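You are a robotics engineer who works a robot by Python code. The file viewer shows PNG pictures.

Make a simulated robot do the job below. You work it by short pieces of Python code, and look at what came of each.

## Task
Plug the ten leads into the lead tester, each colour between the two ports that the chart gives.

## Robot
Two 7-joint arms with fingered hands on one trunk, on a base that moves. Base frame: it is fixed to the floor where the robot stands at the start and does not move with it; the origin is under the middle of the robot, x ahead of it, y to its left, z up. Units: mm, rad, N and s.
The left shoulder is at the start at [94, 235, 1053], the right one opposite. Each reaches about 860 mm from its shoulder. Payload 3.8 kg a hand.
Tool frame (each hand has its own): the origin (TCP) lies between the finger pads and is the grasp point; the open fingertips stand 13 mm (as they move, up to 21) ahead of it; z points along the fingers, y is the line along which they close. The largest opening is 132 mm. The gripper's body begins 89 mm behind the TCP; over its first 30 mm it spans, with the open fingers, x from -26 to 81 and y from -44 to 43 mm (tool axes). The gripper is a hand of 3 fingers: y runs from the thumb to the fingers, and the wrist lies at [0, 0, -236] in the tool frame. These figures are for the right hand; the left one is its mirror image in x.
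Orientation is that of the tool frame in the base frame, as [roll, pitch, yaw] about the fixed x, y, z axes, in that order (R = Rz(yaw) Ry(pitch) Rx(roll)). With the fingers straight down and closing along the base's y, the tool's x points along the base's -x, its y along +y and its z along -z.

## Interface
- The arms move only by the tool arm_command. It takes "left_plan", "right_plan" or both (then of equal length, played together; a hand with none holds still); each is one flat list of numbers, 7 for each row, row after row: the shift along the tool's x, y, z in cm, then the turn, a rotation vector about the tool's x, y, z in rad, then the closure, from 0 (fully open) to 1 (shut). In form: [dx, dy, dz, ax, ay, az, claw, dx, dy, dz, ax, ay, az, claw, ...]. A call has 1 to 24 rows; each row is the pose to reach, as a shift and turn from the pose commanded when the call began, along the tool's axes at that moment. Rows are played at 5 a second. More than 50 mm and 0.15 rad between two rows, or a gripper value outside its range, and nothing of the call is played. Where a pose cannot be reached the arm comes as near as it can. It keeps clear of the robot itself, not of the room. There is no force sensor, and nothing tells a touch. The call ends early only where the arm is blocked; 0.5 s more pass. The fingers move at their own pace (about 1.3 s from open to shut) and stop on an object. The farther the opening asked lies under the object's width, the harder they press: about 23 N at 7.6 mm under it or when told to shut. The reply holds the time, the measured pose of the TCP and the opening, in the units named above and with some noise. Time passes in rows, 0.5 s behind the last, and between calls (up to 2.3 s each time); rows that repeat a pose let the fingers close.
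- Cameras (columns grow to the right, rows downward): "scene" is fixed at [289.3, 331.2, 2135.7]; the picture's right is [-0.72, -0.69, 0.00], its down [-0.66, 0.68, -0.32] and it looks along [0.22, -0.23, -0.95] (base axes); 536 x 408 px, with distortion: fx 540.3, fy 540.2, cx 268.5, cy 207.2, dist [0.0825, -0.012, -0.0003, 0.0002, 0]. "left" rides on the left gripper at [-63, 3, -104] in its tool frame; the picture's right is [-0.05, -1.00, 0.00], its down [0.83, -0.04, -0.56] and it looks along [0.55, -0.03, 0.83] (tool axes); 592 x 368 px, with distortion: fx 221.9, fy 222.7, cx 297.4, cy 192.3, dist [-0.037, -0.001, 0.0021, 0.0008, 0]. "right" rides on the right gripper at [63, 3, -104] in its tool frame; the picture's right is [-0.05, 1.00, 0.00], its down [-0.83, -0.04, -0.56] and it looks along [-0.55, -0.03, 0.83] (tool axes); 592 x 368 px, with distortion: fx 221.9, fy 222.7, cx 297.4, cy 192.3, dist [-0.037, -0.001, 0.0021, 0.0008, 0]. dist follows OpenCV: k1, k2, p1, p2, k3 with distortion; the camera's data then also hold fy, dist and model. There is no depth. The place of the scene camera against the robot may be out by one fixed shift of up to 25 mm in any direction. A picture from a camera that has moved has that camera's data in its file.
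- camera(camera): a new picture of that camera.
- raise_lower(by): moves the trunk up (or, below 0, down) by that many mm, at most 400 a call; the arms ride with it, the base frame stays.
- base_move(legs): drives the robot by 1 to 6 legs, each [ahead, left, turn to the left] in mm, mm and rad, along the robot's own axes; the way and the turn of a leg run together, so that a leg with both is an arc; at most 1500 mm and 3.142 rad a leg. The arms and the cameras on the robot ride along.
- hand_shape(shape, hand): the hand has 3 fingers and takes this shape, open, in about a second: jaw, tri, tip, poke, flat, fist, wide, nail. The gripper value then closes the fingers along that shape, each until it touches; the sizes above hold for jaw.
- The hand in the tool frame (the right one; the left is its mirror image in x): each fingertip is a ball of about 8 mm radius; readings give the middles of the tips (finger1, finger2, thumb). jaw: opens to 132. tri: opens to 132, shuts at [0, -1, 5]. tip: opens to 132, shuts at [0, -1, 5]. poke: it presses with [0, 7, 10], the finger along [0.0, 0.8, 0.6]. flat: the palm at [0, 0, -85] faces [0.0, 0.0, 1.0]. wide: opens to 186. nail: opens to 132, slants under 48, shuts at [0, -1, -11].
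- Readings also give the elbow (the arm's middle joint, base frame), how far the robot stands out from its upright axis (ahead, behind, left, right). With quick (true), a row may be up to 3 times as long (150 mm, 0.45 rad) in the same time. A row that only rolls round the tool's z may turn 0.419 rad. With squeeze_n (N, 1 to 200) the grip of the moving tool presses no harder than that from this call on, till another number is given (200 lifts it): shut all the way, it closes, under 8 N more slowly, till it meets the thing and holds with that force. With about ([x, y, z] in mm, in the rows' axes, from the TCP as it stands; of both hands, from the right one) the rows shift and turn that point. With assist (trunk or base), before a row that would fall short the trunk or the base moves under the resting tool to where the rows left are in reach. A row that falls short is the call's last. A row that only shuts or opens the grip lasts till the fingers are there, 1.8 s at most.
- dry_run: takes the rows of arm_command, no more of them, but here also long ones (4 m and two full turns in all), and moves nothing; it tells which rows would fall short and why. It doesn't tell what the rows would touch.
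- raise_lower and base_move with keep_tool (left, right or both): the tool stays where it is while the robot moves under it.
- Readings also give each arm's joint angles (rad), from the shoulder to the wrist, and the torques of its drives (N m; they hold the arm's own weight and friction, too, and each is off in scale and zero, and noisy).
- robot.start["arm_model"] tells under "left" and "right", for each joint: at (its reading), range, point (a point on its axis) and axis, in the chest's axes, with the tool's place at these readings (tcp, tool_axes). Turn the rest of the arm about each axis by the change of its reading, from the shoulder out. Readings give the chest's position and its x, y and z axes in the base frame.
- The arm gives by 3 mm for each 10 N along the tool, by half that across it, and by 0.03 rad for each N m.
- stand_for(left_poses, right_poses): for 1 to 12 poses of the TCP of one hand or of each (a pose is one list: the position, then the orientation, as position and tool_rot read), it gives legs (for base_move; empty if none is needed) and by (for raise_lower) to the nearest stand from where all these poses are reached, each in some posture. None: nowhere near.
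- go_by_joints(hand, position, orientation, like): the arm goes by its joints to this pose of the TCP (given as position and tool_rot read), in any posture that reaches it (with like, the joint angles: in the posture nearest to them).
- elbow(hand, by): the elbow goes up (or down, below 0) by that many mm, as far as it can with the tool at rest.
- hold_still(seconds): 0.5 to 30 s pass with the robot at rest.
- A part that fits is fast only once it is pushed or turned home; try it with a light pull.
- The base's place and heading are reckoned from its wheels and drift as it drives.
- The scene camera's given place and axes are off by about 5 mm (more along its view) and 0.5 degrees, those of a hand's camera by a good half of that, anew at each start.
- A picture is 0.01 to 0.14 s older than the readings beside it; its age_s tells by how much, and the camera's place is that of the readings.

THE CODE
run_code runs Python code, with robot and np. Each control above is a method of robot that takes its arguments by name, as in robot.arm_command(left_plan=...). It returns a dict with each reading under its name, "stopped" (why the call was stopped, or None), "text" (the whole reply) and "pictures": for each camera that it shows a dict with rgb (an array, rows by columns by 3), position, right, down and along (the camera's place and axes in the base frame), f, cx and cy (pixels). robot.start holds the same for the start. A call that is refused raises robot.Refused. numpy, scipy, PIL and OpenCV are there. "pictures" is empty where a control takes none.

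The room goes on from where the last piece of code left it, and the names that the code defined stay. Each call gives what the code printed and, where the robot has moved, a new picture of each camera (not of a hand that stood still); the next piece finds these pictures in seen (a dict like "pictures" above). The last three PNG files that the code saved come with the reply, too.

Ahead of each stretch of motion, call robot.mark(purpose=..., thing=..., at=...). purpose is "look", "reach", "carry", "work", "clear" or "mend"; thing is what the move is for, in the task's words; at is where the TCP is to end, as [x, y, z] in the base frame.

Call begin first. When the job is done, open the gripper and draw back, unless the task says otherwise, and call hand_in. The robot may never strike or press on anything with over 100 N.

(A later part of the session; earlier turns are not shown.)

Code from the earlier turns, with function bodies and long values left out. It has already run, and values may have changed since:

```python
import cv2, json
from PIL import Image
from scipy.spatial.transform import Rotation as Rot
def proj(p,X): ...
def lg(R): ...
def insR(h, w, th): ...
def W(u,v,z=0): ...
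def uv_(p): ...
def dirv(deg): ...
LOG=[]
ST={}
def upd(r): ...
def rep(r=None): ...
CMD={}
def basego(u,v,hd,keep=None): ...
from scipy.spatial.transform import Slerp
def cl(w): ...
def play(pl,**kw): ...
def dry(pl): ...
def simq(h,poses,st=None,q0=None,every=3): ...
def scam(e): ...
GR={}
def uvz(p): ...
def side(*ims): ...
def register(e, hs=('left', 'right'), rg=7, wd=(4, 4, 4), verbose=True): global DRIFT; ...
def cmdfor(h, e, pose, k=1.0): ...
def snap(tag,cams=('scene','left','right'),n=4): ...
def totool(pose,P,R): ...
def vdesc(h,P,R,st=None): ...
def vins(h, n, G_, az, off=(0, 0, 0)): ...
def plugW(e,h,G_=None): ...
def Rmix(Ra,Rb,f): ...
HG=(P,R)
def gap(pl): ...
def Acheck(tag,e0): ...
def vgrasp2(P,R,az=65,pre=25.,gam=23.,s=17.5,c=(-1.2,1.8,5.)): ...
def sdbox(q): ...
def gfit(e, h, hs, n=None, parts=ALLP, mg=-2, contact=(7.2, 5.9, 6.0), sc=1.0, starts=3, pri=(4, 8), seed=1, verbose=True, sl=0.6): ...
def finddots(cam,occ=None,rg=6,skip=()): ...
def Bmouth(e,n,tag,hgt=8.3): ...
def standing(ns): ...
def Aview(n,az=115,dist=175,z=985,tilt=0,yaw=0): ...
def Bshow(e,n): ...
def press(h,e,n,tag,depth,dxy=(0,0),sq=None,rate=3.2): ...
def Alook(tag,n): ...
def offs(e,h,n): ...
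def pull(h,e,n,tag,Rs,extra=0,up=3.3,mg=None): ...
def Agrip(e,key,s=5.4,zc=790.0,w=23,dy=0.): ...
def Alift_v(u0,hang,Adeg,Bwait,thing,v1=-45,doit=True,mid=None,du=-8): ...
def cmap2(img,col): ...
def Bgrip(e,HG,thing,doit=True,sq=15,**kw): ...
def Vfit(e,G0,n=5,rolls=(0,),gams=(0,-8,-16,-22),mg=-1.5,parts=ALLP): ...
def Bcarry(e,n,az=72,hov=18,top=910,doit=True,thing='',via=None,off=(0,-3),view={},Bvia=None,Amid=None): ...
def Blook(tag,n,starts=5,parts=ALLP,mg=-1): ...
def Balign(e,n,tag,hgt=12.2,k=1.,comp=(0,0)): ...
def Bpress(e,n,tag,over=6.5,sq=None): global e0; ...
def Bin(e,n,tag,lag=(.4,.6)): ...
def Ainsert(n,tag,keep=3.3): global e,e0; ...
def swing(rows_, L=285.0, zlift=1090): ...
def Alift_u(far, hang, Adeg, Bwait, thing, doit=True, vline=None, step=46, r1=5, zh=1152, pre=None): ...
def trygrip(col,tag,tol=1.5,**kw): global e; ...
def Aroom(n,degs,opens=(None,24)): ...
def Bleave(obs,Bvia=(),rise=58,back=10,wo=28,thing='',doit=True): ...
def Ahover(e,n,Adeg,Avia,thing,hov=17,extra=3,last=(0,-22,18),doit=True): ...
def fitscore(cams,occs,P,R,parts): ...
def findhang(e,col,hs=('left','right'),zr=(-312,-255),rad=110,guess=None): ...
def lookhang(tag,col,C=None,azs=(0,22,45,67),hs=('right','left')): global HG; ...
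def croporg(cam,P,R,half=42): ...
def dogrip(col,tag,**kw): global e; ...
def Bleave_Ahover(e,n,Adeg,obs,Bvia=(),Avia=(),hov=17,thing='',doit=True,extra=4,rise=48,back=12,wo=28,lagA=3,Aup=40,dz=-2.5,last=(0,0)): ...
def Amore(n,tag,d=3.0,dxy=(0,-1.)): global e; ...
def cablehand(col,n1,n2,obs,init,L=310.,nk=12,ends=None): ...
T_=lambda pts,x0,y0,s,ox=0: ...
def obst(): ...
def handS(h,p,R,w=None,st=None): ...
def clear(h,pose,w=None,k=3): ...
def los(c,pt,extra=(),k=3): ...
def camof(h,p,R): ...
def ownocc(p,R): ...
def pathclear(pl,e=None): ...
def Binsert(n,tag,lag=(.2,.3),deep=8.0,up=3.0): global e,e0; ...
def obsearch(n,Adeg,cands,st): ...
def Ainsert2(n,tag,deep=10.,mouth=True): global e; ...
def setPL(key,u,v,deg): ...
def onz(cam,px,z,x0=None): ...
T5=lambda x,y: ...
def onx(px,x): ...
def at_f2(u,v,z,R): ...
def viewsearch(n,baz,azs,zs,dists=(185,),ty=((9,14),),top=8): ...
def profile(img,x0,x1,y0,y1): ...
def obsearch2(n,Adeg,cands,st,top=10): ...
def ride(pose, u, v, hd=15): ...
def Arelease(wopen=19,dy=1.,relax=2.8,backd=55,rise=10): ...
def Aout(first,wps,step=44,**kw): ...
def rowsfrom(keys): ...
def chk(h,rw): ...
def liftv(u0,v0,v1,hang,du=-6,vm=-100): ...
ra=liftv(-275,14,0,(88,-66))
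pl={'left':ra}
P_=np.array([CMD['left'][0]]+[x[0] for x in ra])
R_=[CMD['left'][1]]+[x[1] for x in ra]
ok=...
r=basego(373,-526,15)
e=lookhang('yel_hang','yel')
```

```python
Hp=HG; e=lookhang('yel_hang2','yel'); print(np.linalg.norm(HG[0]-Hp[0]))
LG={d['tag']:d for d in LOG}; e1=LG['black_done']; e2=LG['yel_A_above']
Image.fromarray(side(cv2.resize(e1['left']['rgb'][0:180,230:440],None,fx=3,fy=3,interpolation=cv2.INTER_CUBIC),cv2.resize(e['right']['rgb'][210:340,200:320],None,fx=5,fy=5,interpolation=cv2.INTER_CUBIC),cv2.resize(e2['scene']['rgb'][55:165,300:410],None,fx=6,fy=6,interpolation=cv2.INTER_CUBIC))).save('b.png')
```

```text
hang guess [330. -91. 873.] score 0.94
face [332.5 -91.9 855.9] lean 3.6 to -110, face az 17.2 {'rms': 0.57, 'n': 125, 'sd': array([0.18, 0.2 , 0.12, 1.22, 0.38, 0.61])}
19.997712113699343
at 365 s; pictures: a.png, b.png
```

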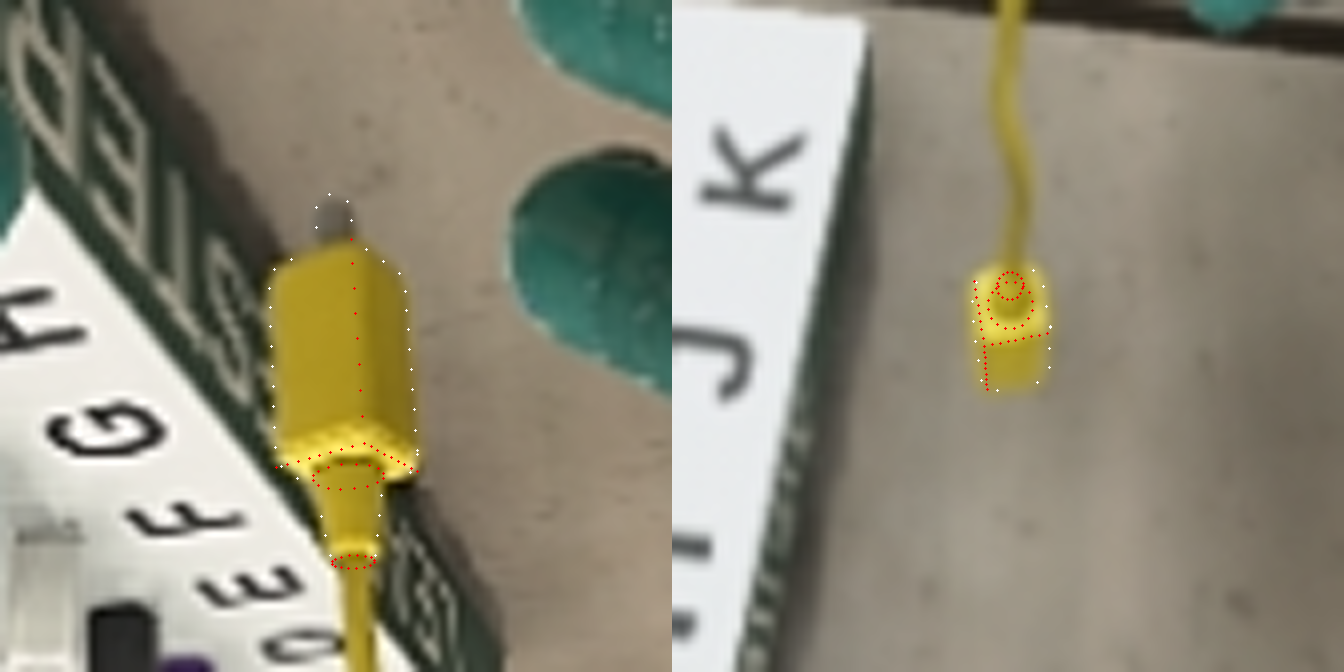

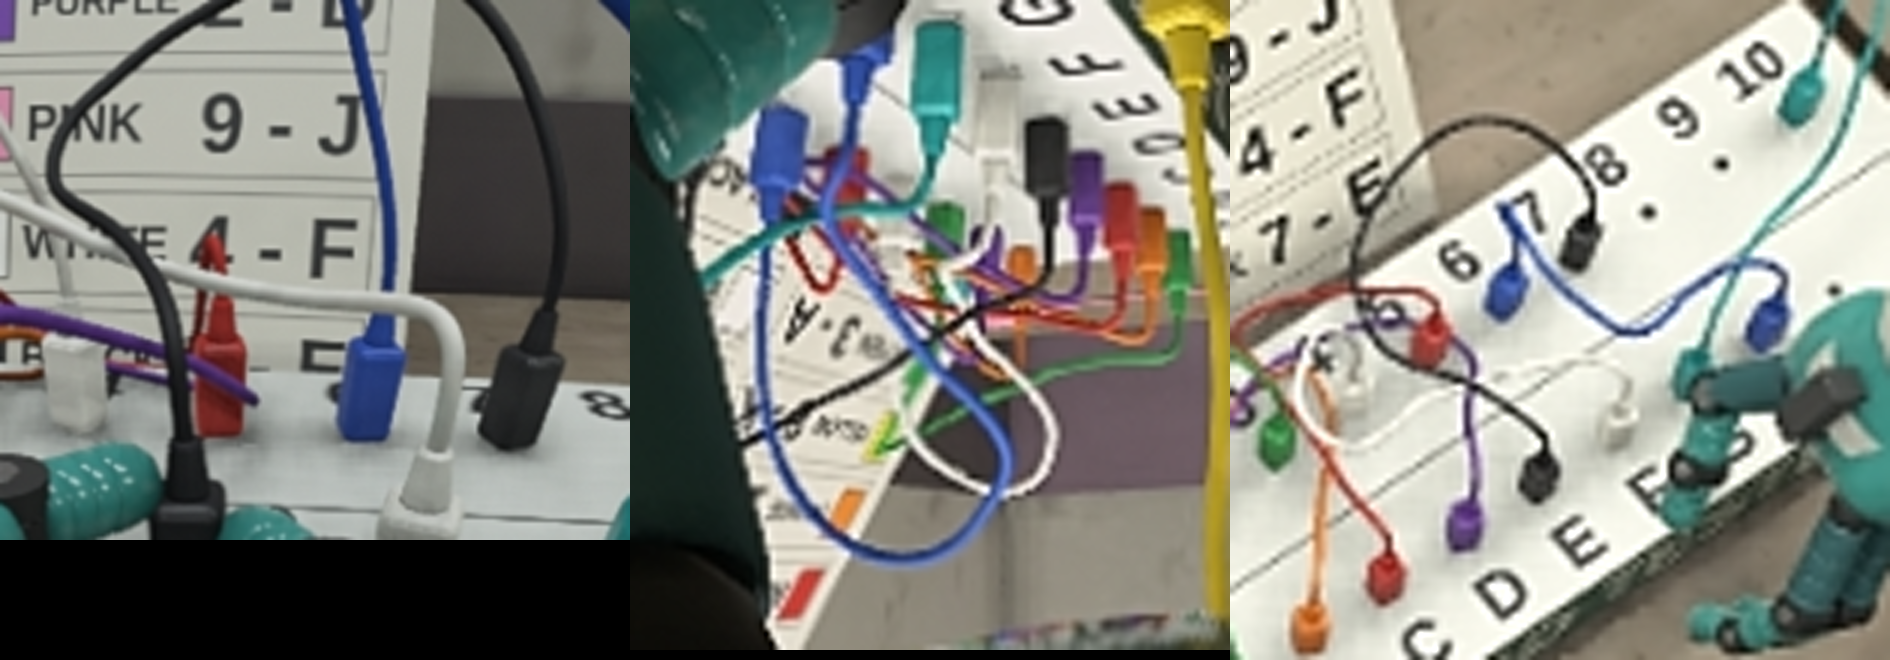

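```python
cablehand('black','7','E',[(e1['cam']['left'],T_([(552,300),(560,210),(545,110),(505,30),(465,0),(230,0),(130,65),(65,130),(58,185),(110,225),(160,290),(180,400)],230,0,3)),
 (e['cam']['right'],T_([(1050,250),(1035,285),(980,315),(900,360),(820,400),(740,440)],200,210,5,630)),
 (scam(e2),T_([(1592,200),(1565,155),(1490,120),(1420,145),(1370,210),(1358,280),(1385,340),(1450,378),(1520,415),(1545,440)],300,55,6,1230))],[(245,100,915),(205,125,950),(155,115,940),(140,70,905),(160,25,890)])
for az in (55,62,70,98,104,110):
    t=vins('right','8',GR['right'],az,(0,0,0)); print(az,clear('right',t),'open',clear('right',t,24))
viewsearch('8',103,range(140,220,6),(880,895,910,930),(170,190))
Hp=HG; e=lookhang('yel_hang3','yel'); print(np.linalg.norm(HG[0]-Hp[0]))
```

```text
black cost 6 [[249, 84, 868], [245, 85, 897], [234, 96, 920], [218, 116, 933], [191, 127, 936], [162, 125, 931], [138, 112, 918], [126, 87, 905], [135, 60, 896], [152, 32, 894], [162, 8, 882]]
55 [(6.0, '7'), (6.0, 'teal'), (13.0, 'black')] open [(6.0, 'teal'), (7.0, '7'), (11.0, 'black')]
62 [(9.0, '7'), (10.0, 'teal'), (18.0, 'black')] open [(9.0, '7'), (10.0, 'teal'), (15.0, 'black')]
70 [(-1.0, 'teal'), (12.0, '7'), (19.0, 'H')] open [(-1.0, 'teal'), (11.0, '7'), (20.0, 'black')]
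98 [(4.0, 'teal'), (22.0, 'H'), (22.0, 'blue')] open [(4.0, 'teal'), (21.0, '7'), (24.0, 'blue')]
104 [(13.0, 'teal'), (22.0, 'H'), (23.0, 'blue')] open [(13.0, 'teal'), (23.0, '7'), (25.0, 'blue')]
110 [(14.0, 'teal'), (22.0, 'H'), (24.0, '7')] open [(14.0, 'teal'), (23.0, '7'), (27.0, 'blue')]
140 880 190 9 14 [169. -62. 880.] [(43.0, 'E')] [(12.0, 'B'), (15.0, 'teal'), (17.0, 'G')]
140 880 170 9 14 [182. -46. 880.] [(29.0, 'E')] [(11.0, 'B'), (15.0, 'teal'), (20.0, 'G')]
140 895 190 9 14 [169. -62. 895.] [(48.0, 'E')] [(11.0, 'B'), (15.0, 'teal'), (21.0, 'G')]
188 880 190 9 14 [ 318. -104.  880.] [(93.0, 'H')] [(11.0, 'B'), (17.0, 'H'), (21.0, 'blue')]
140 895 170 9 14 [182. -46. 895.] [(35.0, 'E')] [(10.0, 'B'), (15.0, 'teal'), (25.0, 'G')]
182 880 170 9 14 [297. -86. 880.] [(72.0, 'H')] [(10.0, 'blue'), (12.0, 'B'), (12.0, 'H')]
182 895 170 9 14 [297. -86. 895.] [(77.0, 'H')] [(10.0, 'blue'), (11.0, 'B'), (16.0, 'H')]
188 880 170 9 14 [315. -84. 880.] [(75.0, 'H')] [(10.0, 'B'), (19.0, 'H'), (22.0, 'blue')]
hang guess [330. -91. 873.] score 0.94
face [332.6 -92.  856. ] lean 3.4 to -111, face az 16.9 {'rms': 0.55, 'n': 125, 'sd': array([0.18, 0.2 , 0.12, 1.22, 0.38, 0.61])}
0.09175399979266306
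at 365 s; pictures: a.png
```

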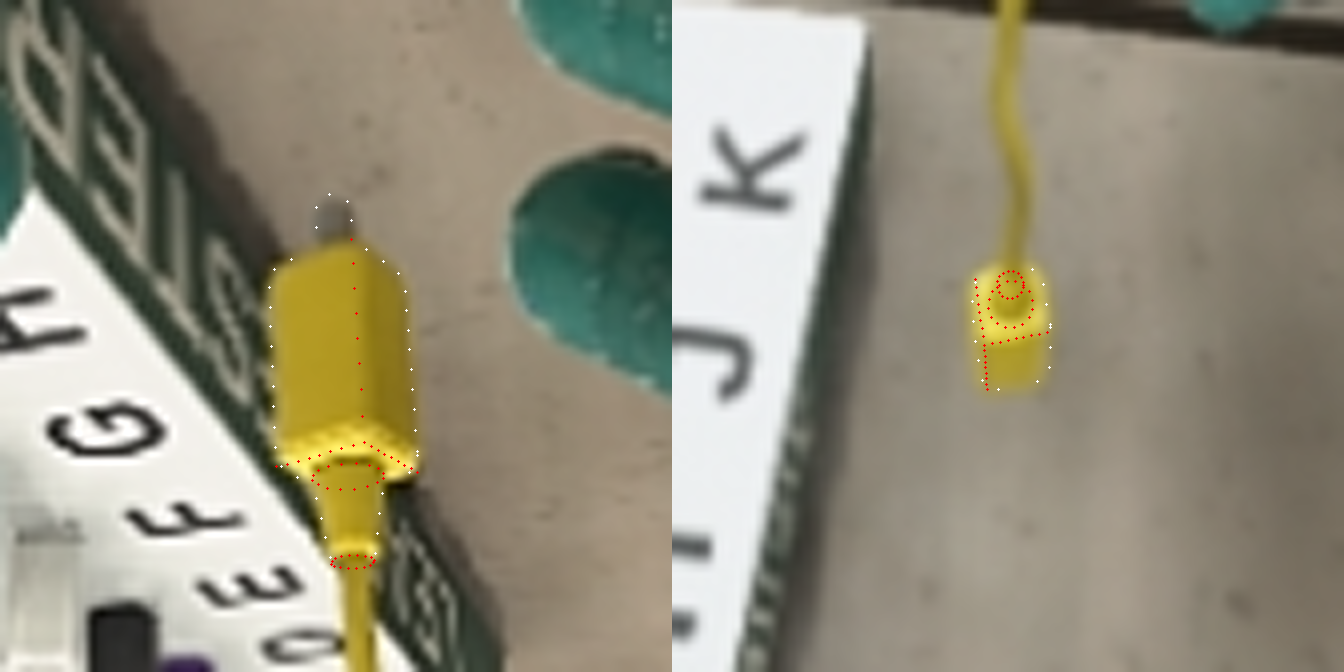

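```python
dogrip('yel','yel',pre=-26)
```

```text
grasp az 81
[[-55.0, 5.0, 51.0], [-45.0, 3.0, 39.0], [-30.0, 2.0, 25.0], [-9.0, 2.0, 13.0], [4.0, 2.0, 5.0], [9.0, 2.0, 3.0]]
   right 0 [ 1.38  1.34 -1.23  2.32  1.32 -0.98 -1.26] 0.000 [ 792. -162. 1162.]
   right 8 [ 1.51  1.   -1.29  2.04  1.38 -1.14 -1.33] 0.000 [ 696. -110. 1139.]
dry 9 rows: every row is in reach
right rows 9 err [-0.7 -1.7 -1.2] [-3.  2.  4.]
left uvz [ 277.1  -94.9 1151.8] w 10.6 q [ 1.05  0.34  0.02  1.79  1.76 -1.51  0.98] elb [  18. -311.  959.]
right uvz [326.5 -89.  876.9] w 9.8 q [ 1.5   1.   -1.28  2.05  1.38 -1.14 -1.34] elb [ 697. -111. 1138.]
base uv [ 376. -523.] hd 14.9 chest [25.8, -382.7, 1154.8] out [536.0, 280.0, 352.0, 484.0]
[[12.3, 4.0, 3.9], [-12.5, 12.7, 5.2], [0.0, -13.1, 2.9]]
mono gam 13.4 side 1.0 | f1 [-4.8 -2.8 -2.1] f2 [ -9.1  20.6 -13.3] th [-8.9 10.6 13.7] | tip [13.2  1.9 18.7] [0.51, 0.5, 0.5, 0.49, 0.48]
gfit ('right',) gam 3.1 side 0.5 | f1 [-11.3 -13.7   0.1] f2 [-11.3   8.8 -13.5] th [-13.2   1.8  14.4] | tip [ 0.   1.5 25.7] sd [6.8 7.8 7.5] score [0.54, 0.5, 0.32] spread [ 0.   7.8 11.8]
at 368 s; pictures: scene, right, a.png
```

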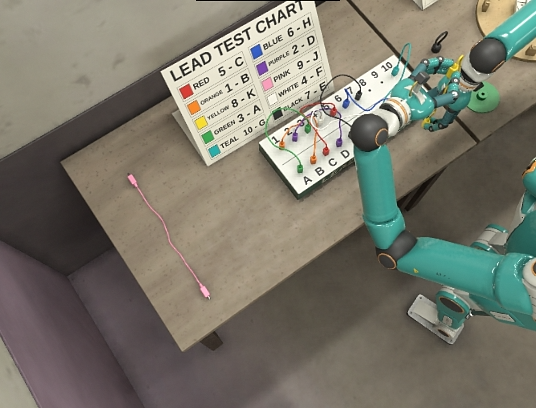

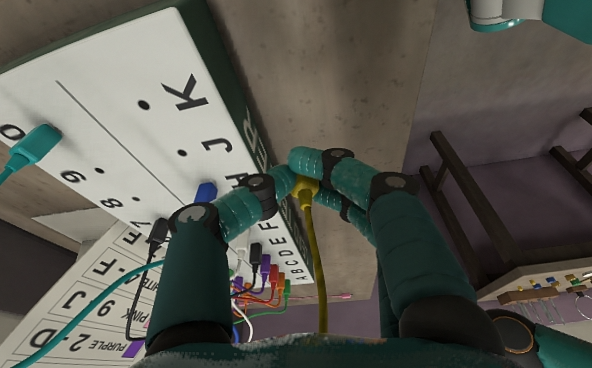

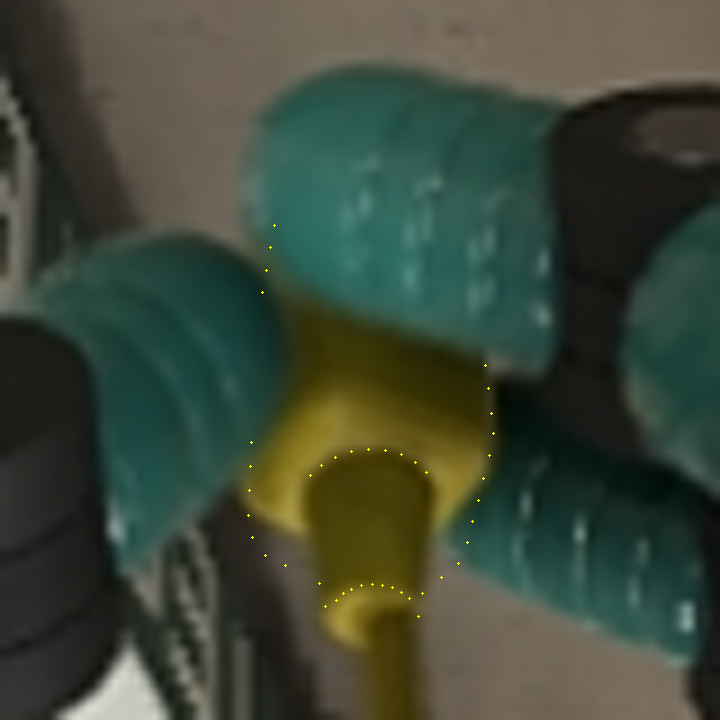

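```python
e=snap('yel_B_grip2'); register(e,verbose=False); print(e['st']['right_fingertips'])
Pw,Rw_=plugW(e,'right'); q=proj(e['cam']['left'],Pw)[0].round().astype(int); qs=proj(scam(e),Pw)[0].round().astype(int)
Gh=totool(e['W']['right'],*HG); print('hang pose in tool',vdesc('right',*Gh,e['st']),(Gh[0]-17.5*Gh[1][:,0]).round(1))
Image.fromarray(side(cv2.resize(e['right']['rgb'][135:225,265:345],None,fx=9,fy=9,interpolation=cv2.INTER_CUBIC),cv2.resize(e['left']['rgb'][q[1]-40:q[1]+20,q[0]-30:q[0]+40],None,fx=12,fy=12,interpolation=cv2.INTER_CUBIC))).save('a.png')
```

```text
[[12.3, 4.0, 3.9], [-12.5, 12.7, 5.2], [0.0, -13.1, 2.9]]
hang pose in tool gam 21.9 side 0.0 | f1 [-13.5  -9.5  -6.3] f2 [-21.6  15.4  -3.8] th [-19.1  -7.1  13.9] | tip [10.5  2.5 29.8] [0.3 2.5 4.5]
at 368 s; pictures: a.png
```

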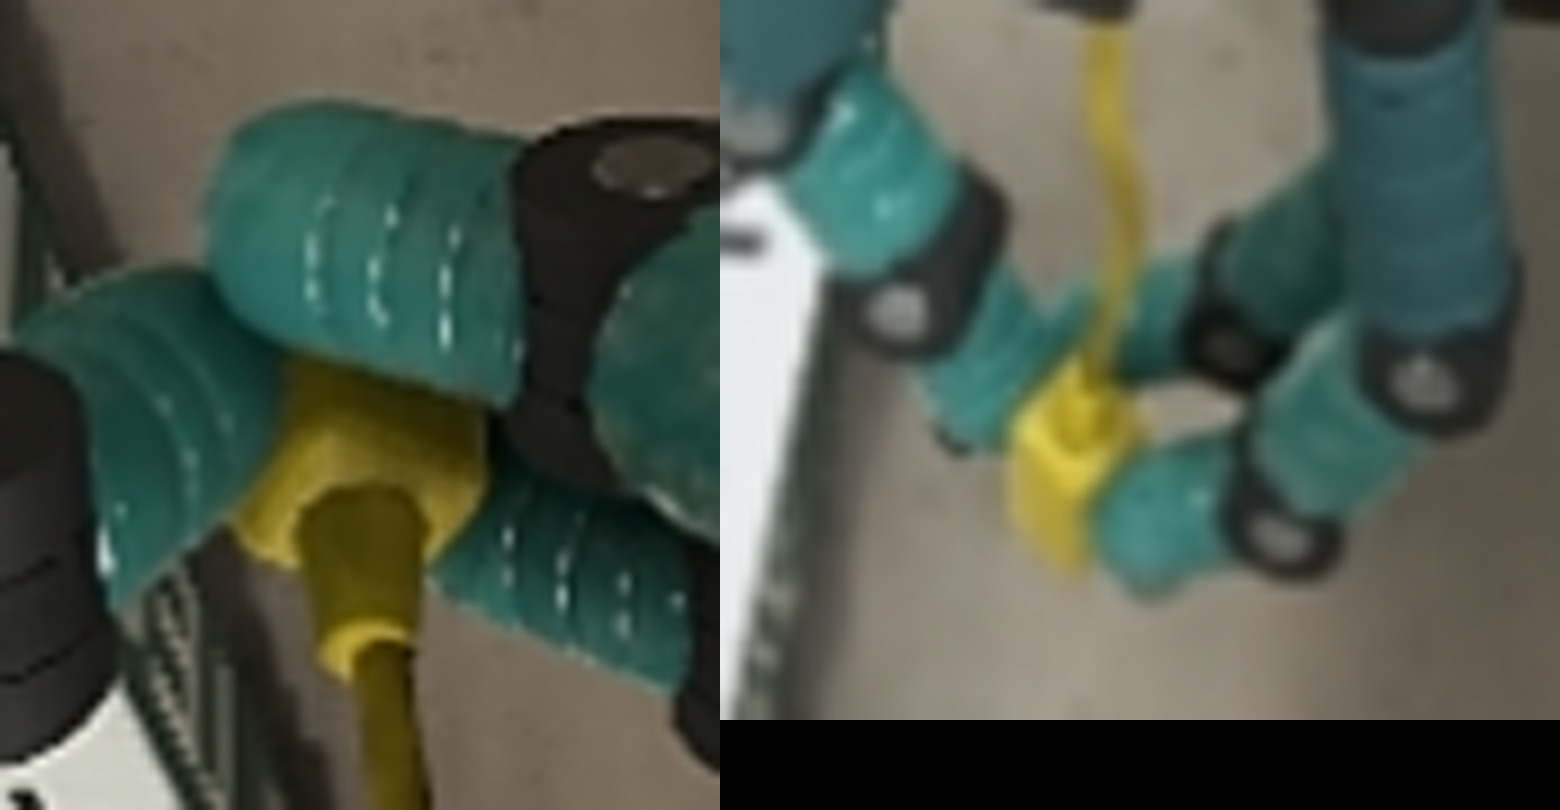

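```python
HG0=HG
pc,Rc=cmdfor('right',e,vgrasp2(*HG,az=72,pre=-23,gam=22,s=17.5,c=(2.6,1.8,5))); p0,R0c=CMD['right']; print(R0c.T@(pc-p0))
robot.mark(purpose='mend',thing='yellow lead, free plug',at=[float(x) for x in pc])
play({'right':[(p0,R0c,cl(26)),(pc,Rc,cl(26))]})
print(ST['right_fingertips'])
```

```text
grasp az 84
[-2.37  0.73 -0.5 ]
right rows 2 err [ 0.6 -2.3  0.6] [1. 5. 5.]
[[12.0, 20.6, 5.3], [-13.0, 20.7, 5.0], [0.0, -22.2, 3.5]]
at 370 s; pictures: scene, right
```

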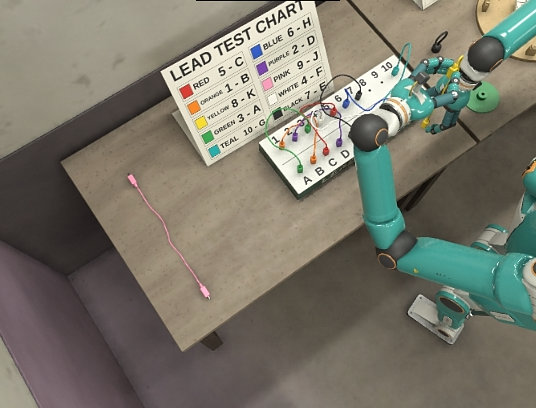

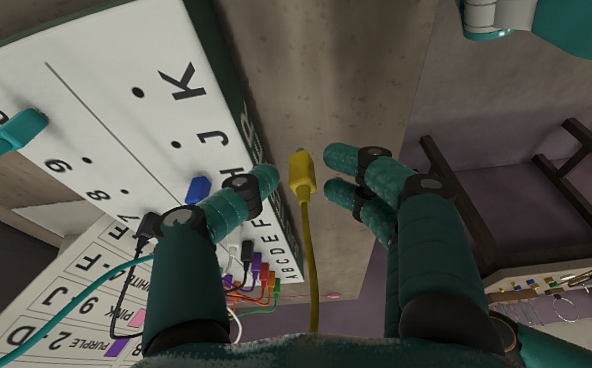

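```python
e=lookhang('yel_hang4','yel',C=HG0[0]-14*HG0[1][:,0])
Gh=totool(e['W']['right'],*HG); print(vdesc('right',*Gh,e['st']),(Gh[0]-17.5*Gh[1][:,0]).round(1))
print([round(float(np.degrees(np.arctan2(n[0],n[1]))),1) for n in (Gh[1][:,1],Gh[1][:,2])])
```

```text
face [324.9 -89.6 855.4] lean 1.2 to 89, face az 16.2 {'rms': 0.47, 'n': 158, 'sd': array([0.21, 0.2 , 0.08, 0.49, 0.17, 0.4 ])}
gam 17.6 side -1.0 | f1 [-15.8  -6.1 -24.1] f2 [-23.6  15.9 -15. ] th [-20.3 -12.3  19.7] | tip [ 5.6  0.2 33.8] [-2.7  0.7  7.8]
[-66.6, -158.3]
at 370 s; pictures: a.png
```

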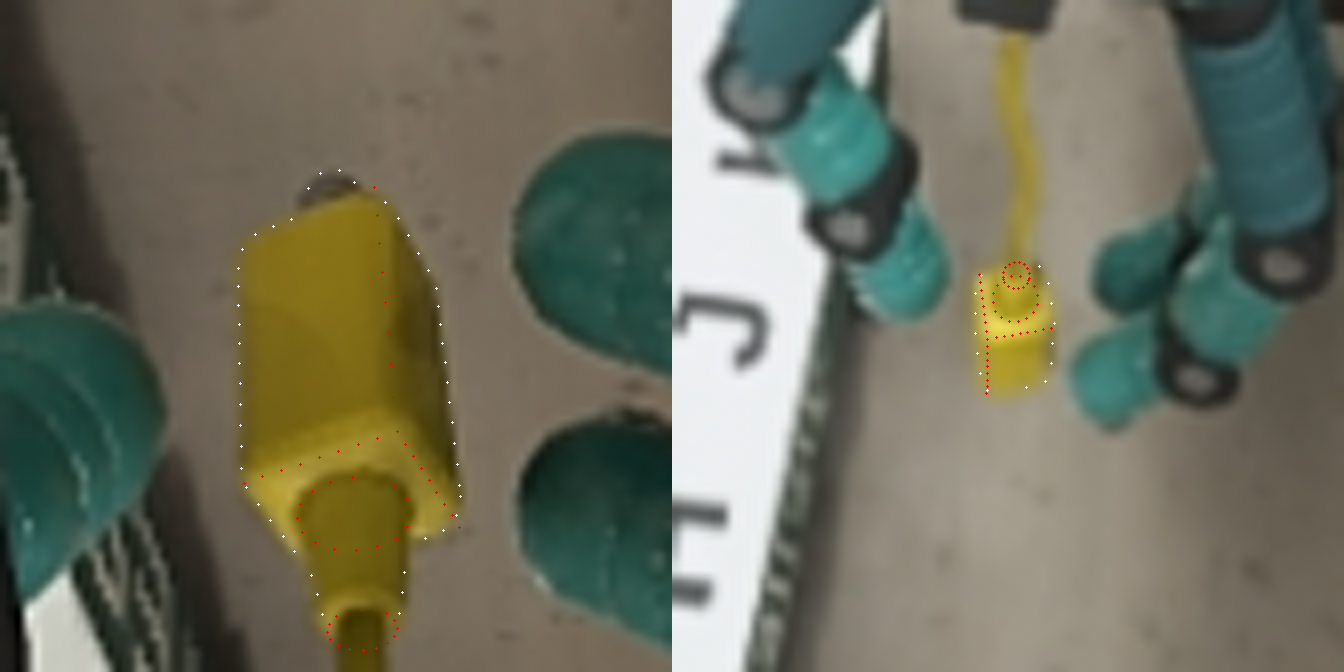

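```python
for i in range(2):
    upd(robot.hold_still(seconds=0.8))
    e=lookhang('yel_hang5_%d'%i,'yel',C=HG[0]-14*HG[1][:,0])
    Gh=totool(e['W']['right'],*HG); print(vdesc('right',*Gh,e['st']),(Gh[0]-17.5*Gh[1][:,0]).round(1))
```

```text
face [324.9 -89.7 855.6] lean 1.9 to 89, face az 15.7 {'rms': 0.47, 'n': 158, 'sd': array([0.22, 0.2 , 0.08, 0.48, 0.17, 0.4 ])}
gam 16.9 side -1.0 | f1 [-15.4  -5.9 -24. ] f2 [-22.9  16.2 -15.1] th [-19.8 -11.7  19.8] | tip [ 5.4  0.  33.3] [-2.6  0.5  7.1]
face [324.9 -89.7 855.6] lean 1.8 to 91, face az 15.8 {'rms': 0.47, 'n': 158, 'sd': array([0.22, 0.19, 0.08, 0.48, 0.17, 0.4 ])}
gam 17.0 side -1.0 | f1 [-15.4  -5.9 -24. ] f2 [-23.   16.1 -15. ] th [-19.9 -11.8  19.9] | tip [ 5.4  0.2 33.3] [-2.6  0.6  7.2]
at 371 s; pictures: scene, a.png
```

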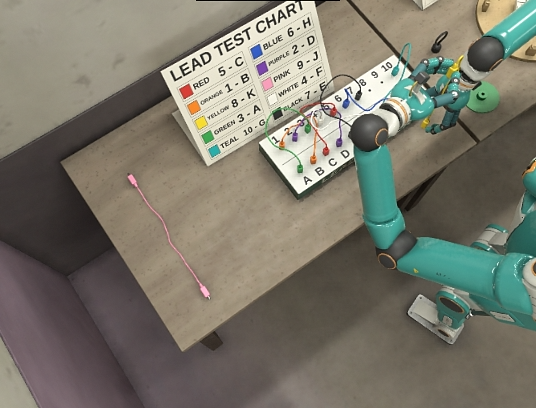

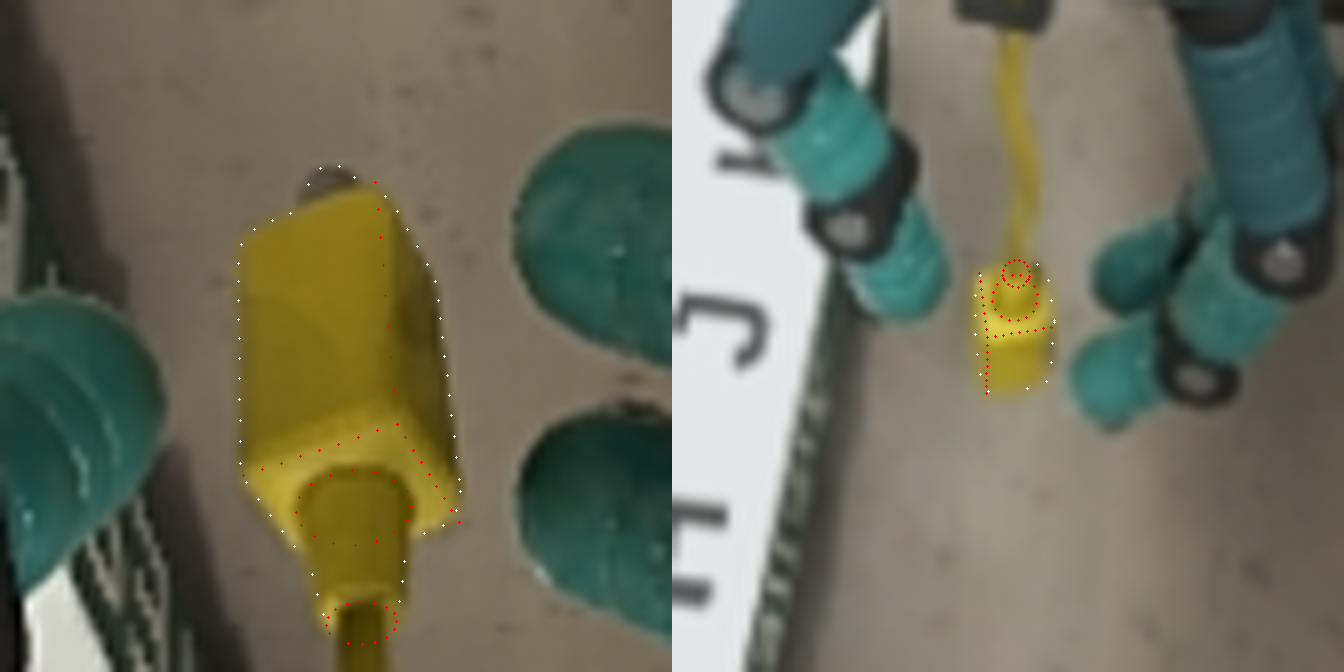

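```python
pc,Rc=cmdfor('right',e,vgrasp2(*HG,az=72,pre=-24,gam=20,s=17.5,c=(2.4,1.8,5))); p0,R0c=CMD['right']; print(R0c.T@(pc-p0))
robot.mark(purpose='reach',thing='yellow lead, free plug',at=[float(x) for x in pc])
play({'right':[(pc,Rc,cl(26)),(pc,Rc,cl(22)),(pc,Rc,1.),(pc,Rc,1.)]},squeeze_n=15)
e=snap('yel_B_grip3'); register(e,verbose=False); print(e['st']['right_fingertips'])
im=Vfit(e,totool(e['W']['right'],*HG),rolls=(0,-10),gams=(-2,-8,-14)); im2=gfit(e,'right',('right',),mg=-1); Image.fromarray(im2).save('a.png')
```

```text
grasp az 82
[-4.65 -1.08  2.04]
right rows 4 err [-0.2 -1.  -1.5] [2. 0. 7.]
[[12.0, 12.2, 4.8], [-12.3, 5.4, 4.4], [0.5, -11.9, 2.8]]
mono gam 12.1 side -3.6 | f1 [-14.5  -2.8 -12.6] f2 [-19.6  15.6   3.9] th [-17.3  -3.3  14. ] | tip [ 9.2  0.4 29.5] [0.79, 0.79, 0.78, 0.78, 0.78]
gfit ('right',) gam 13.9 side -3.7 | f1 [-16.6  -3.7 -13.6] f2 [-22.4  13.5   4. ] th [-19.8  -6.   12.9] | tip [ 8.7  0.4 32.1] sd [6.7 6.6 6.2] score [0.77, 0.77, 0.77] spread [0.  0.  0.1]
at 374 s; pictures: scene, right, a.png
```

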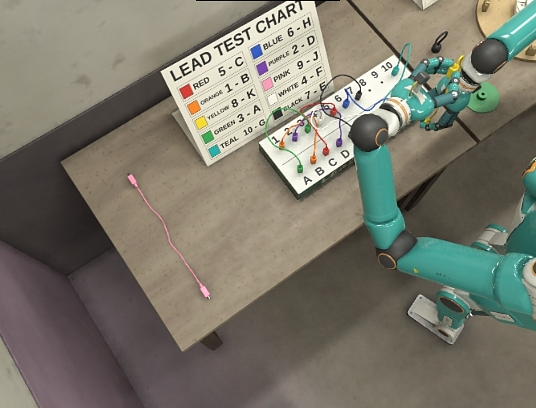

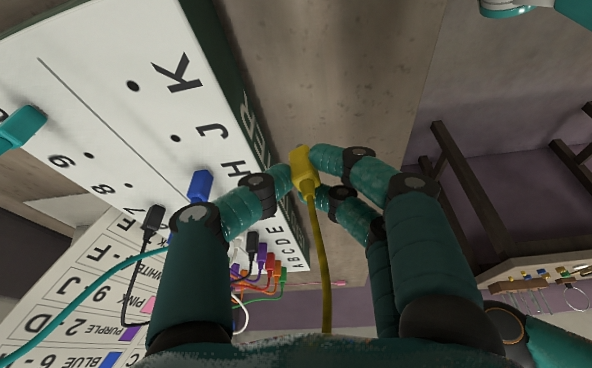

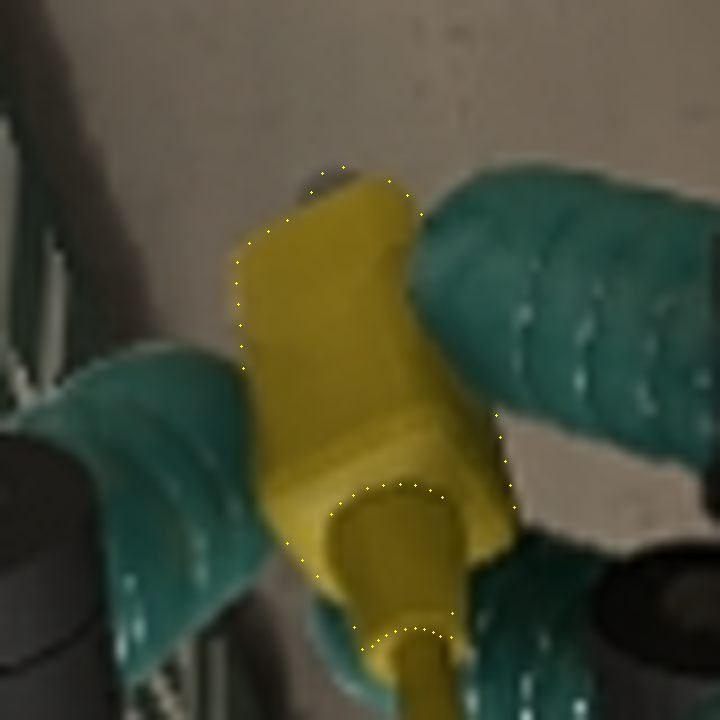

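```python
viewsearch('8',104,range(176,204,3),(875,885,897),(170,185),ty=((9,-16),(14,-16),(9,-22)),top=10)
```

```text
176 875 170 9 -22 [280. -86. 875.] [(68.0, 'H')] [(18.0, 'B'), (18.0, 'H'), (21.0, 'blue')]
176 885 170 9 -16 [280. -86. 885.] [(71.0, 'G')] [(17.0, 'B'), (17.0, 'H'), (17.0, 'blue')]
176 885 185 9 -22 [ 279. -101.  885.] [(84.0, 'H')] [(17.0, 'H'), (18.0, 'B'), (20.0, 'blue')]
176 875 170 14 -16 [280. -86. 875.] [(70.0, 'H')] [(16.0, 'blue'), (17.0, 'B'), (17.0, 'H')]
176 875 185 9 -22 [ 279. -101.  875.] [(83.0, 'G')] [(16.0, 'H'), (18.0, 'B'), (20.0, 'blue')]
176 885 170 14 -16 [280. -86. 885.] [(72.0, 'G')] [(16.0, 'blue'), (17.0, 'B'), (20.0, 'H')]
176 885 170 9 -22 [280. -86. 885.] [(70.0, 'G')] [(16.0, 'Afing'), (18.0, 'B'), (20.0, 'H')]
176 897 170 14 -16 [280. -86. 897.] [(75.0, 'G')] [(16.0, 'B'), (16.0, 'blue'), (19.0, 'teal')]
176 897 185 9 -16 [ 279. -101.  897.] [(88.0, 'G')] [(16.0, 'blue'), (17.0, 'B'), (17.0, 'H')]
176 875 170 9 -16 [280. -86. 875.] [(69.0, 'H')] [(15.0, 'H'), (17.0, 'blue'), (18.0, 'B')]
at 374 s; pictures: none, as the robot has not moved
```

```python
kw=dict(az=104,hov=18,top=928,off=(-12,2),via=W(272,-48,0),view=dict(az=176,dist=176,z=882,tilt=9,yaw=-20),thing='yellow lead, plug for port 8',Amid=W(235,-105,1050),Bvia=[(-5,3,40)])
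pl=Bcarry(e,'8',doit=False,**kw); pathclear(pl); print(gap(pl))
print([uvz(x[0]).round().astype(int).tolist() for x in pl['left']])
```

```text
span [271. 242. 204. 170. 153. 153. 161. 168. 178. 179. 175. 171. 168. 168.] gap 25.0
   left 0 [ 1.03  0.34  0.02  1.81  1.74 -1.49  0.99] 0.000 [  14. -316.  954.]
   left 6 [ 0.57  0.31 -0.01  2.29  1.17 -1.21  1.21] 0.000 [  22. -447.  863.]
   left 12 [ 0.08 -0.03 -0.33  2.16  0.52 -0.69  1.01] 0.000 [ 158. -587.  828.]
   left 13 [ 0.07 -0.04 -0.34  2.15  0.5  -0.67  1.  ] 0.000 [ 162. -589.  828.]
   right 0 [ 1.49  1.   -1.26  2.04  1.37 -1.11 -1.37] 0.000 [ 698. -111. 1136.]
   right 6 [ 1.72  0.75 -1.21  1.32  1.74 -1.39 -2.09] 0.000 [ 601.  -91. 1172.]
   right 12 [ 1.66  0.54 -1.25  0.83  1.73 -1.41 -2.54] 0.000 [ 542.  -96. 1131.]
   right 13 [ 1.65  0.54 -1.26  0.82  1.73 -1.4  -2.54] 0.000 [ 542.  -96. 1129.]
[[310, -84, 851], [301, -76, 868], [287, -64, 890], [275, -52, 911], [270, -30, 921], [270, -2, 924], [271, 26, 926], [271, 55, 929], [272, 79, 928], [275, 87, 907], [279, 87, 879], [282, 86, 857], [283, 85, 843], [284, 85, 839]]
dry 14 rows: every row is in reach
left 193 182 169 158 148 136 125 109 93 84 81 81 77 75
right 61 48 42 48 46 28 25 28 33 27 19teal 14teal 9teal 8teal
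[ 73.  61.  38.  25.  29.  54.  70.  88. 105. 111. 110. 107. 106. 105.]
[[275, -96, 1148], [270, -97, 1136], [264, -98, 1120], [257, -100, 1103], [250, -101, 1087], [244, -103, 1071], [238, -104, 1054], [240, -103, 1027], [248, -100, 994], [255, -98, 961], [262, -95, 928], [268, -93, 903], [271, -92, 887], [273, -91, 882]]
at 374 s; pictures: scene
```

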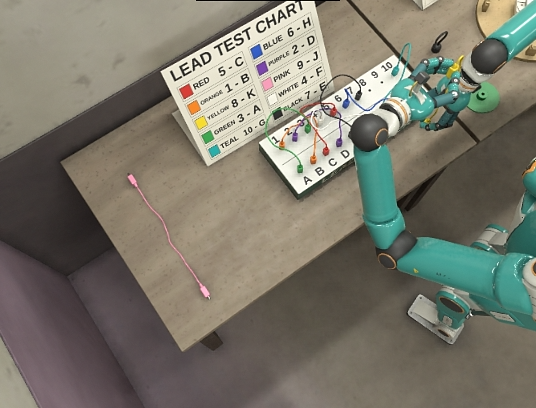

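```python
kw.update(Amid=W(195,-118,1050),az=106)
pl=Bcarry(e,'8',doit=False,**kw); pathclear(pl); g_=gap(pl); print(g_)
if g_.min()>35:
    pl=Bcarry(e,'8',**kw)
    e=Blook('yel_B_hover','8'); e0=e
```

```text
span [272. 245. 211. 180. 161. 162. 172. 180. 184. 189. 185. 178. 172. 169. 168.] gap 45.0
   left 0 [ 1.03  0.34  0.03  1.81  1.75 -1.5   0.99] 0.000 [  14. -316.  954.]
   left 6 [ 0.55  0.36  0.1   2.27  1.33 -1.26  1.15] 0.000 [   3. -456.  868.]
   left 12 [ 0.09 -0.03 -0.28  2.2   0.59 -0.77  0.97] 0.000 [ 158. -581.  827.]
   left 14 [ 0.05 -0.08 -0.32  2.15  0.53 -0.69  0.94] 0.000 [ 176. -590.  830.]
   right 0 [ 1.49  1.   -1.26  2.04  1.37 -1.1  -1.37] 0.000 [ 698. -111. 1136.]
   right 6 [ 1.7   0.78 -1.21  1.41  1.73 -1.37 -2.03] 0.000 [ 610.  -92. 1171.]
   right 12 [ 1.68  0.53 -1.25  0.8   1.74 -1.43 -2.58] 0.000 [ 538.  -96. 1137.]
   right 14 [ 1.65  0.53 -1.26  0.8   1.74 -1.41 -2.59] 0.000 [ 539.  -97. 1129.]
[[311, -85, 851], [302, -77, 866], [289, -66, 887], [278, -55, 907], [271, -38, 919], [270, -13, 923], [270, 13, 925], [271, 39, 928], [271, 64, 930], [273, 83, 924], [276, 87, 902], [279, 87, 876], [282, 86, 855], [283, 85, 843], [284, 85, 839]]
dry 15 rows: every row is in reach
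left 193 182 170 161 150 141 134 123 106 93 87 82 81 77 75
right 61 49 42 46 49 35 24p-blue 27 29 33 24teal 19teal 15teal 11teal 9teal
[ 75.  68.  53.  45.  49.  73.  93. 109. 117. 126. 122. 116. 110. 106. 105.]
span [272. 245. 211. 180. 161. 162. 172. 180. 184. 189. 185. 178. 172. 169. 168.] gap 45.0
   left 0 [ 1.03  0.34  0.03  1.81  1.75 -1.5   0.99] 0.000 [  14. -316.  954.]
   left 6 [ 0.55  0.36  0.1   2.27  1.33 -1.26  1.15] 0.000 [   3. -456.  868.]
   left 12 [ 0.09 -0.03 -0.28  2.2   0.59 -0.77  0.97] 0.000 [ 158. -581.  827.]
   left 14 [ 0.05 -0.08 -0.32  2.15  0.53 -0.69  0.94] 0.000 [ 176. -590.  830.]
   right 0 [ 1.49  1.   -1.26  2.04  1.37 -1.1  -1.37] 0.000 [ 698. -111. 1136.]
   right 6 [ 1.7   0.78 -1.21  1.41  1.73 -1.37 -2.03] 0.000 [ 610.  -92. 1171.]
   right 12 [ 1.68  0.53 -1.25  0.8   1.74 -1.43 -2.58] 0.000 [ 538.  -96. 1137.]
   right 14 [ 1.65  0.53 -1.26  0.8   1.74 -1.41 -2.59] 0.000 [ 539.  -97. 1129.]
[[311, -85, 851], [302, -77, 866], [289, -66, 887], [278, -55, 907], [271, -38, 919], [270, -13, 923], [270, 13, 925], [271, 39, 928], [271, 64, 930], [273, 83, 924], [276, 87, 902], [279, 87, 876], [282, 86, 855], [283, 85, 843], [284, 85, 839]]
dry 15 rows: every row is in reach
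left rows 15 err [ 0.5 -0.1 -1. ] [ 3.  2. -3.]
right rows 15 err [ 2.1  0.1 -0.8] [-1. -6.  3.]
left uvz [272.6 -90.6 881. ] w 10.5 q [ 0.06 -0.06 -0.32  2.15  0.53 -0.69  0.96] elb [ 170. -589.  827.]
right uvz [281.6  88.7 871.4] w 4.8 q [ 1.65  0.52 -1.25  0.8   1.72 -1.41 -2.59] elb [ 536. -101. 1131.]
base uv [ 376. -523.] hd 14.9 chest [25.5, -382.7, 1155.2] out [684.0, 280.0, 301.0, 334.0]
drift [-1.09 -6.51 -4.23]
  left ['8', '9', 'K'] corr [-0.4 -0.6  1.1 -0.6 -2.  -1.2] res [0.1 0.1 0.1]
  right ['8', '9', 'J', 'K'] corr [ 0.4  0.6  0.2  0.2 -0.1 -0.3] res [0.1 0.  0.1 0. ]
[[12.0, 12.2, 4.8], [-11.9, 3.7, 4.4], [0.0, -10.9, 2.8]]
port 8 face u,v,z [-2.2  1.1 18.7] tip [-2.2  1.2  8.9] lean 0.4
gfit ('right', 'left') gam 10.9 side -7.9 | f1 [-16.9  -3.4 -12.8] f2 [-20.6  13.7   5.6] th [-17.9  -3.4  13.3] | tip [ 8.2 -1.4 31.1] sd [5.9 6.9 6.4] score [0.7, 0.69, 0.69, 0.65, 0.52] spread [0.  0.1 0.2 0.4 2.1]
port 8 face u,v,z [-2.2  2.2 19.7] tip [-2.9  2.8 10. ] lean 5.3
at 378 s; pictures: scene, right, left, a.png
```

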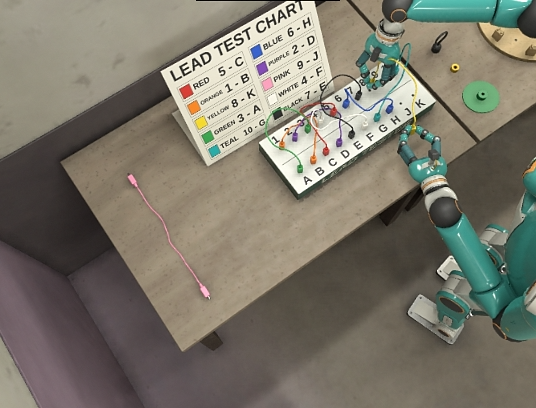

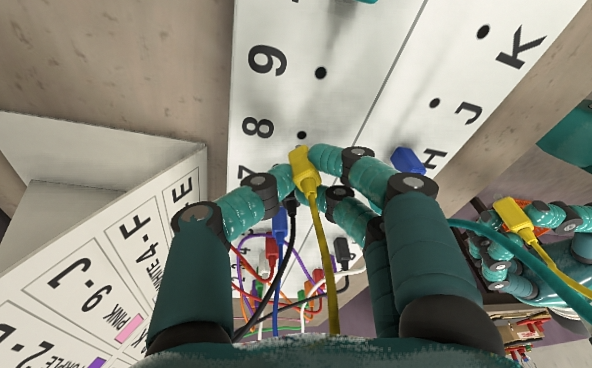

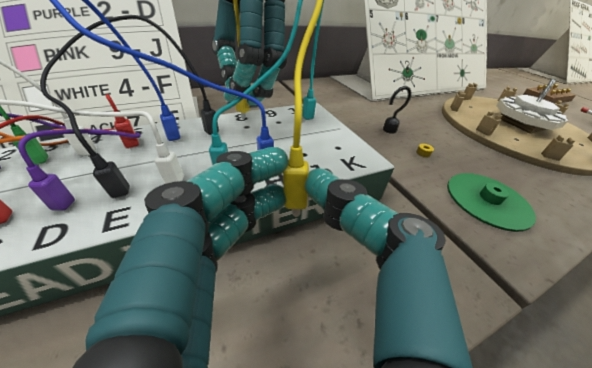

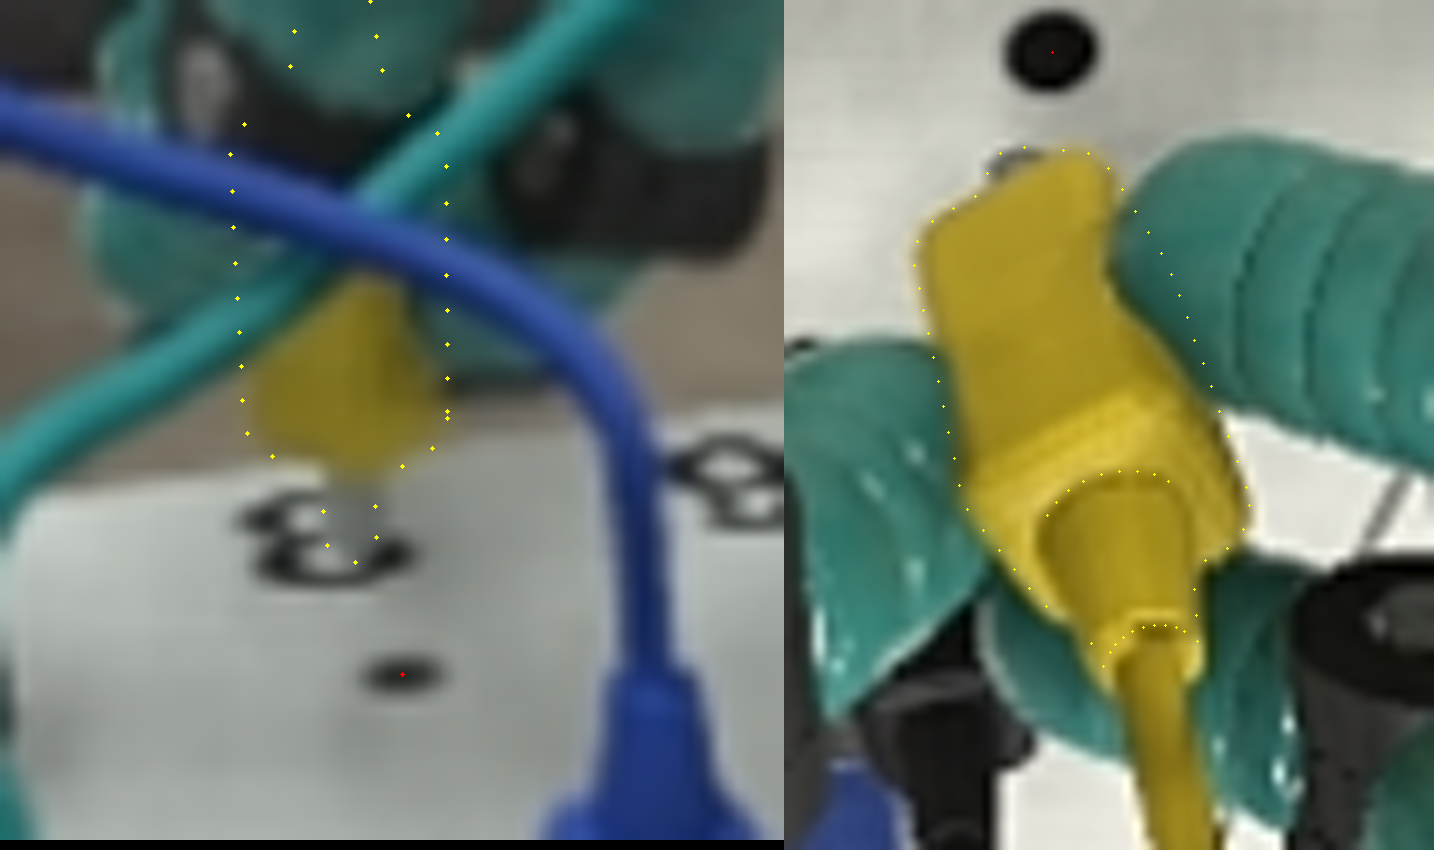

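```python
robot.mark(purpose='carry',thing='yellow lead, plug for port 8',at=[float(x) for x in CMD['right'][0]-[0,0,7]])
e=Balign(e,'8','yel_B_al',k=.8)
```

```text
right rows 2 err [-0.1  0.7  0.1] [ 1. -2.  1.]
drift [-0.95 -7.21 -4.44]
  left ['8', '9', 'K'] corr [-0.3 -0.   0.2  0.1 -0.6 -0.5] res [0.1 0.1 0.1]
  right ['9', 'J', 'K'] corr [ 0.3  0.   0.5 -0.4  0.2  0.2] res [0.  0.1 0.1]
[[12.0, 12.2, 4.8], [-11.9, 3.7, 4.4], [0.0, -10.9, 2.8]]
port 8 face u,v,z [ 1.7 -0.6 12.9] tip [ 1.6 -0.6  3.1] lean 0.9
gfit ('right', 'left') gam 10.3 side -8.3 | f1 [-16.6  -3.3 -12.6] f2 [-20.   14.1   5.5] th [-17.3  -2.8  13.5] | tip [ 8.3 -1.6 30.6] sd [5.7 7.4 6.6] score [0.77, 0.77, 0.68] spread [0.  0.  0.6]
port 8 face u,v,z [ 1.8 -0.4 13.3] tip [ 1.6 -0.3  3.5] lean 1.6
at 378 s; pictures: scene, right, a.png
```

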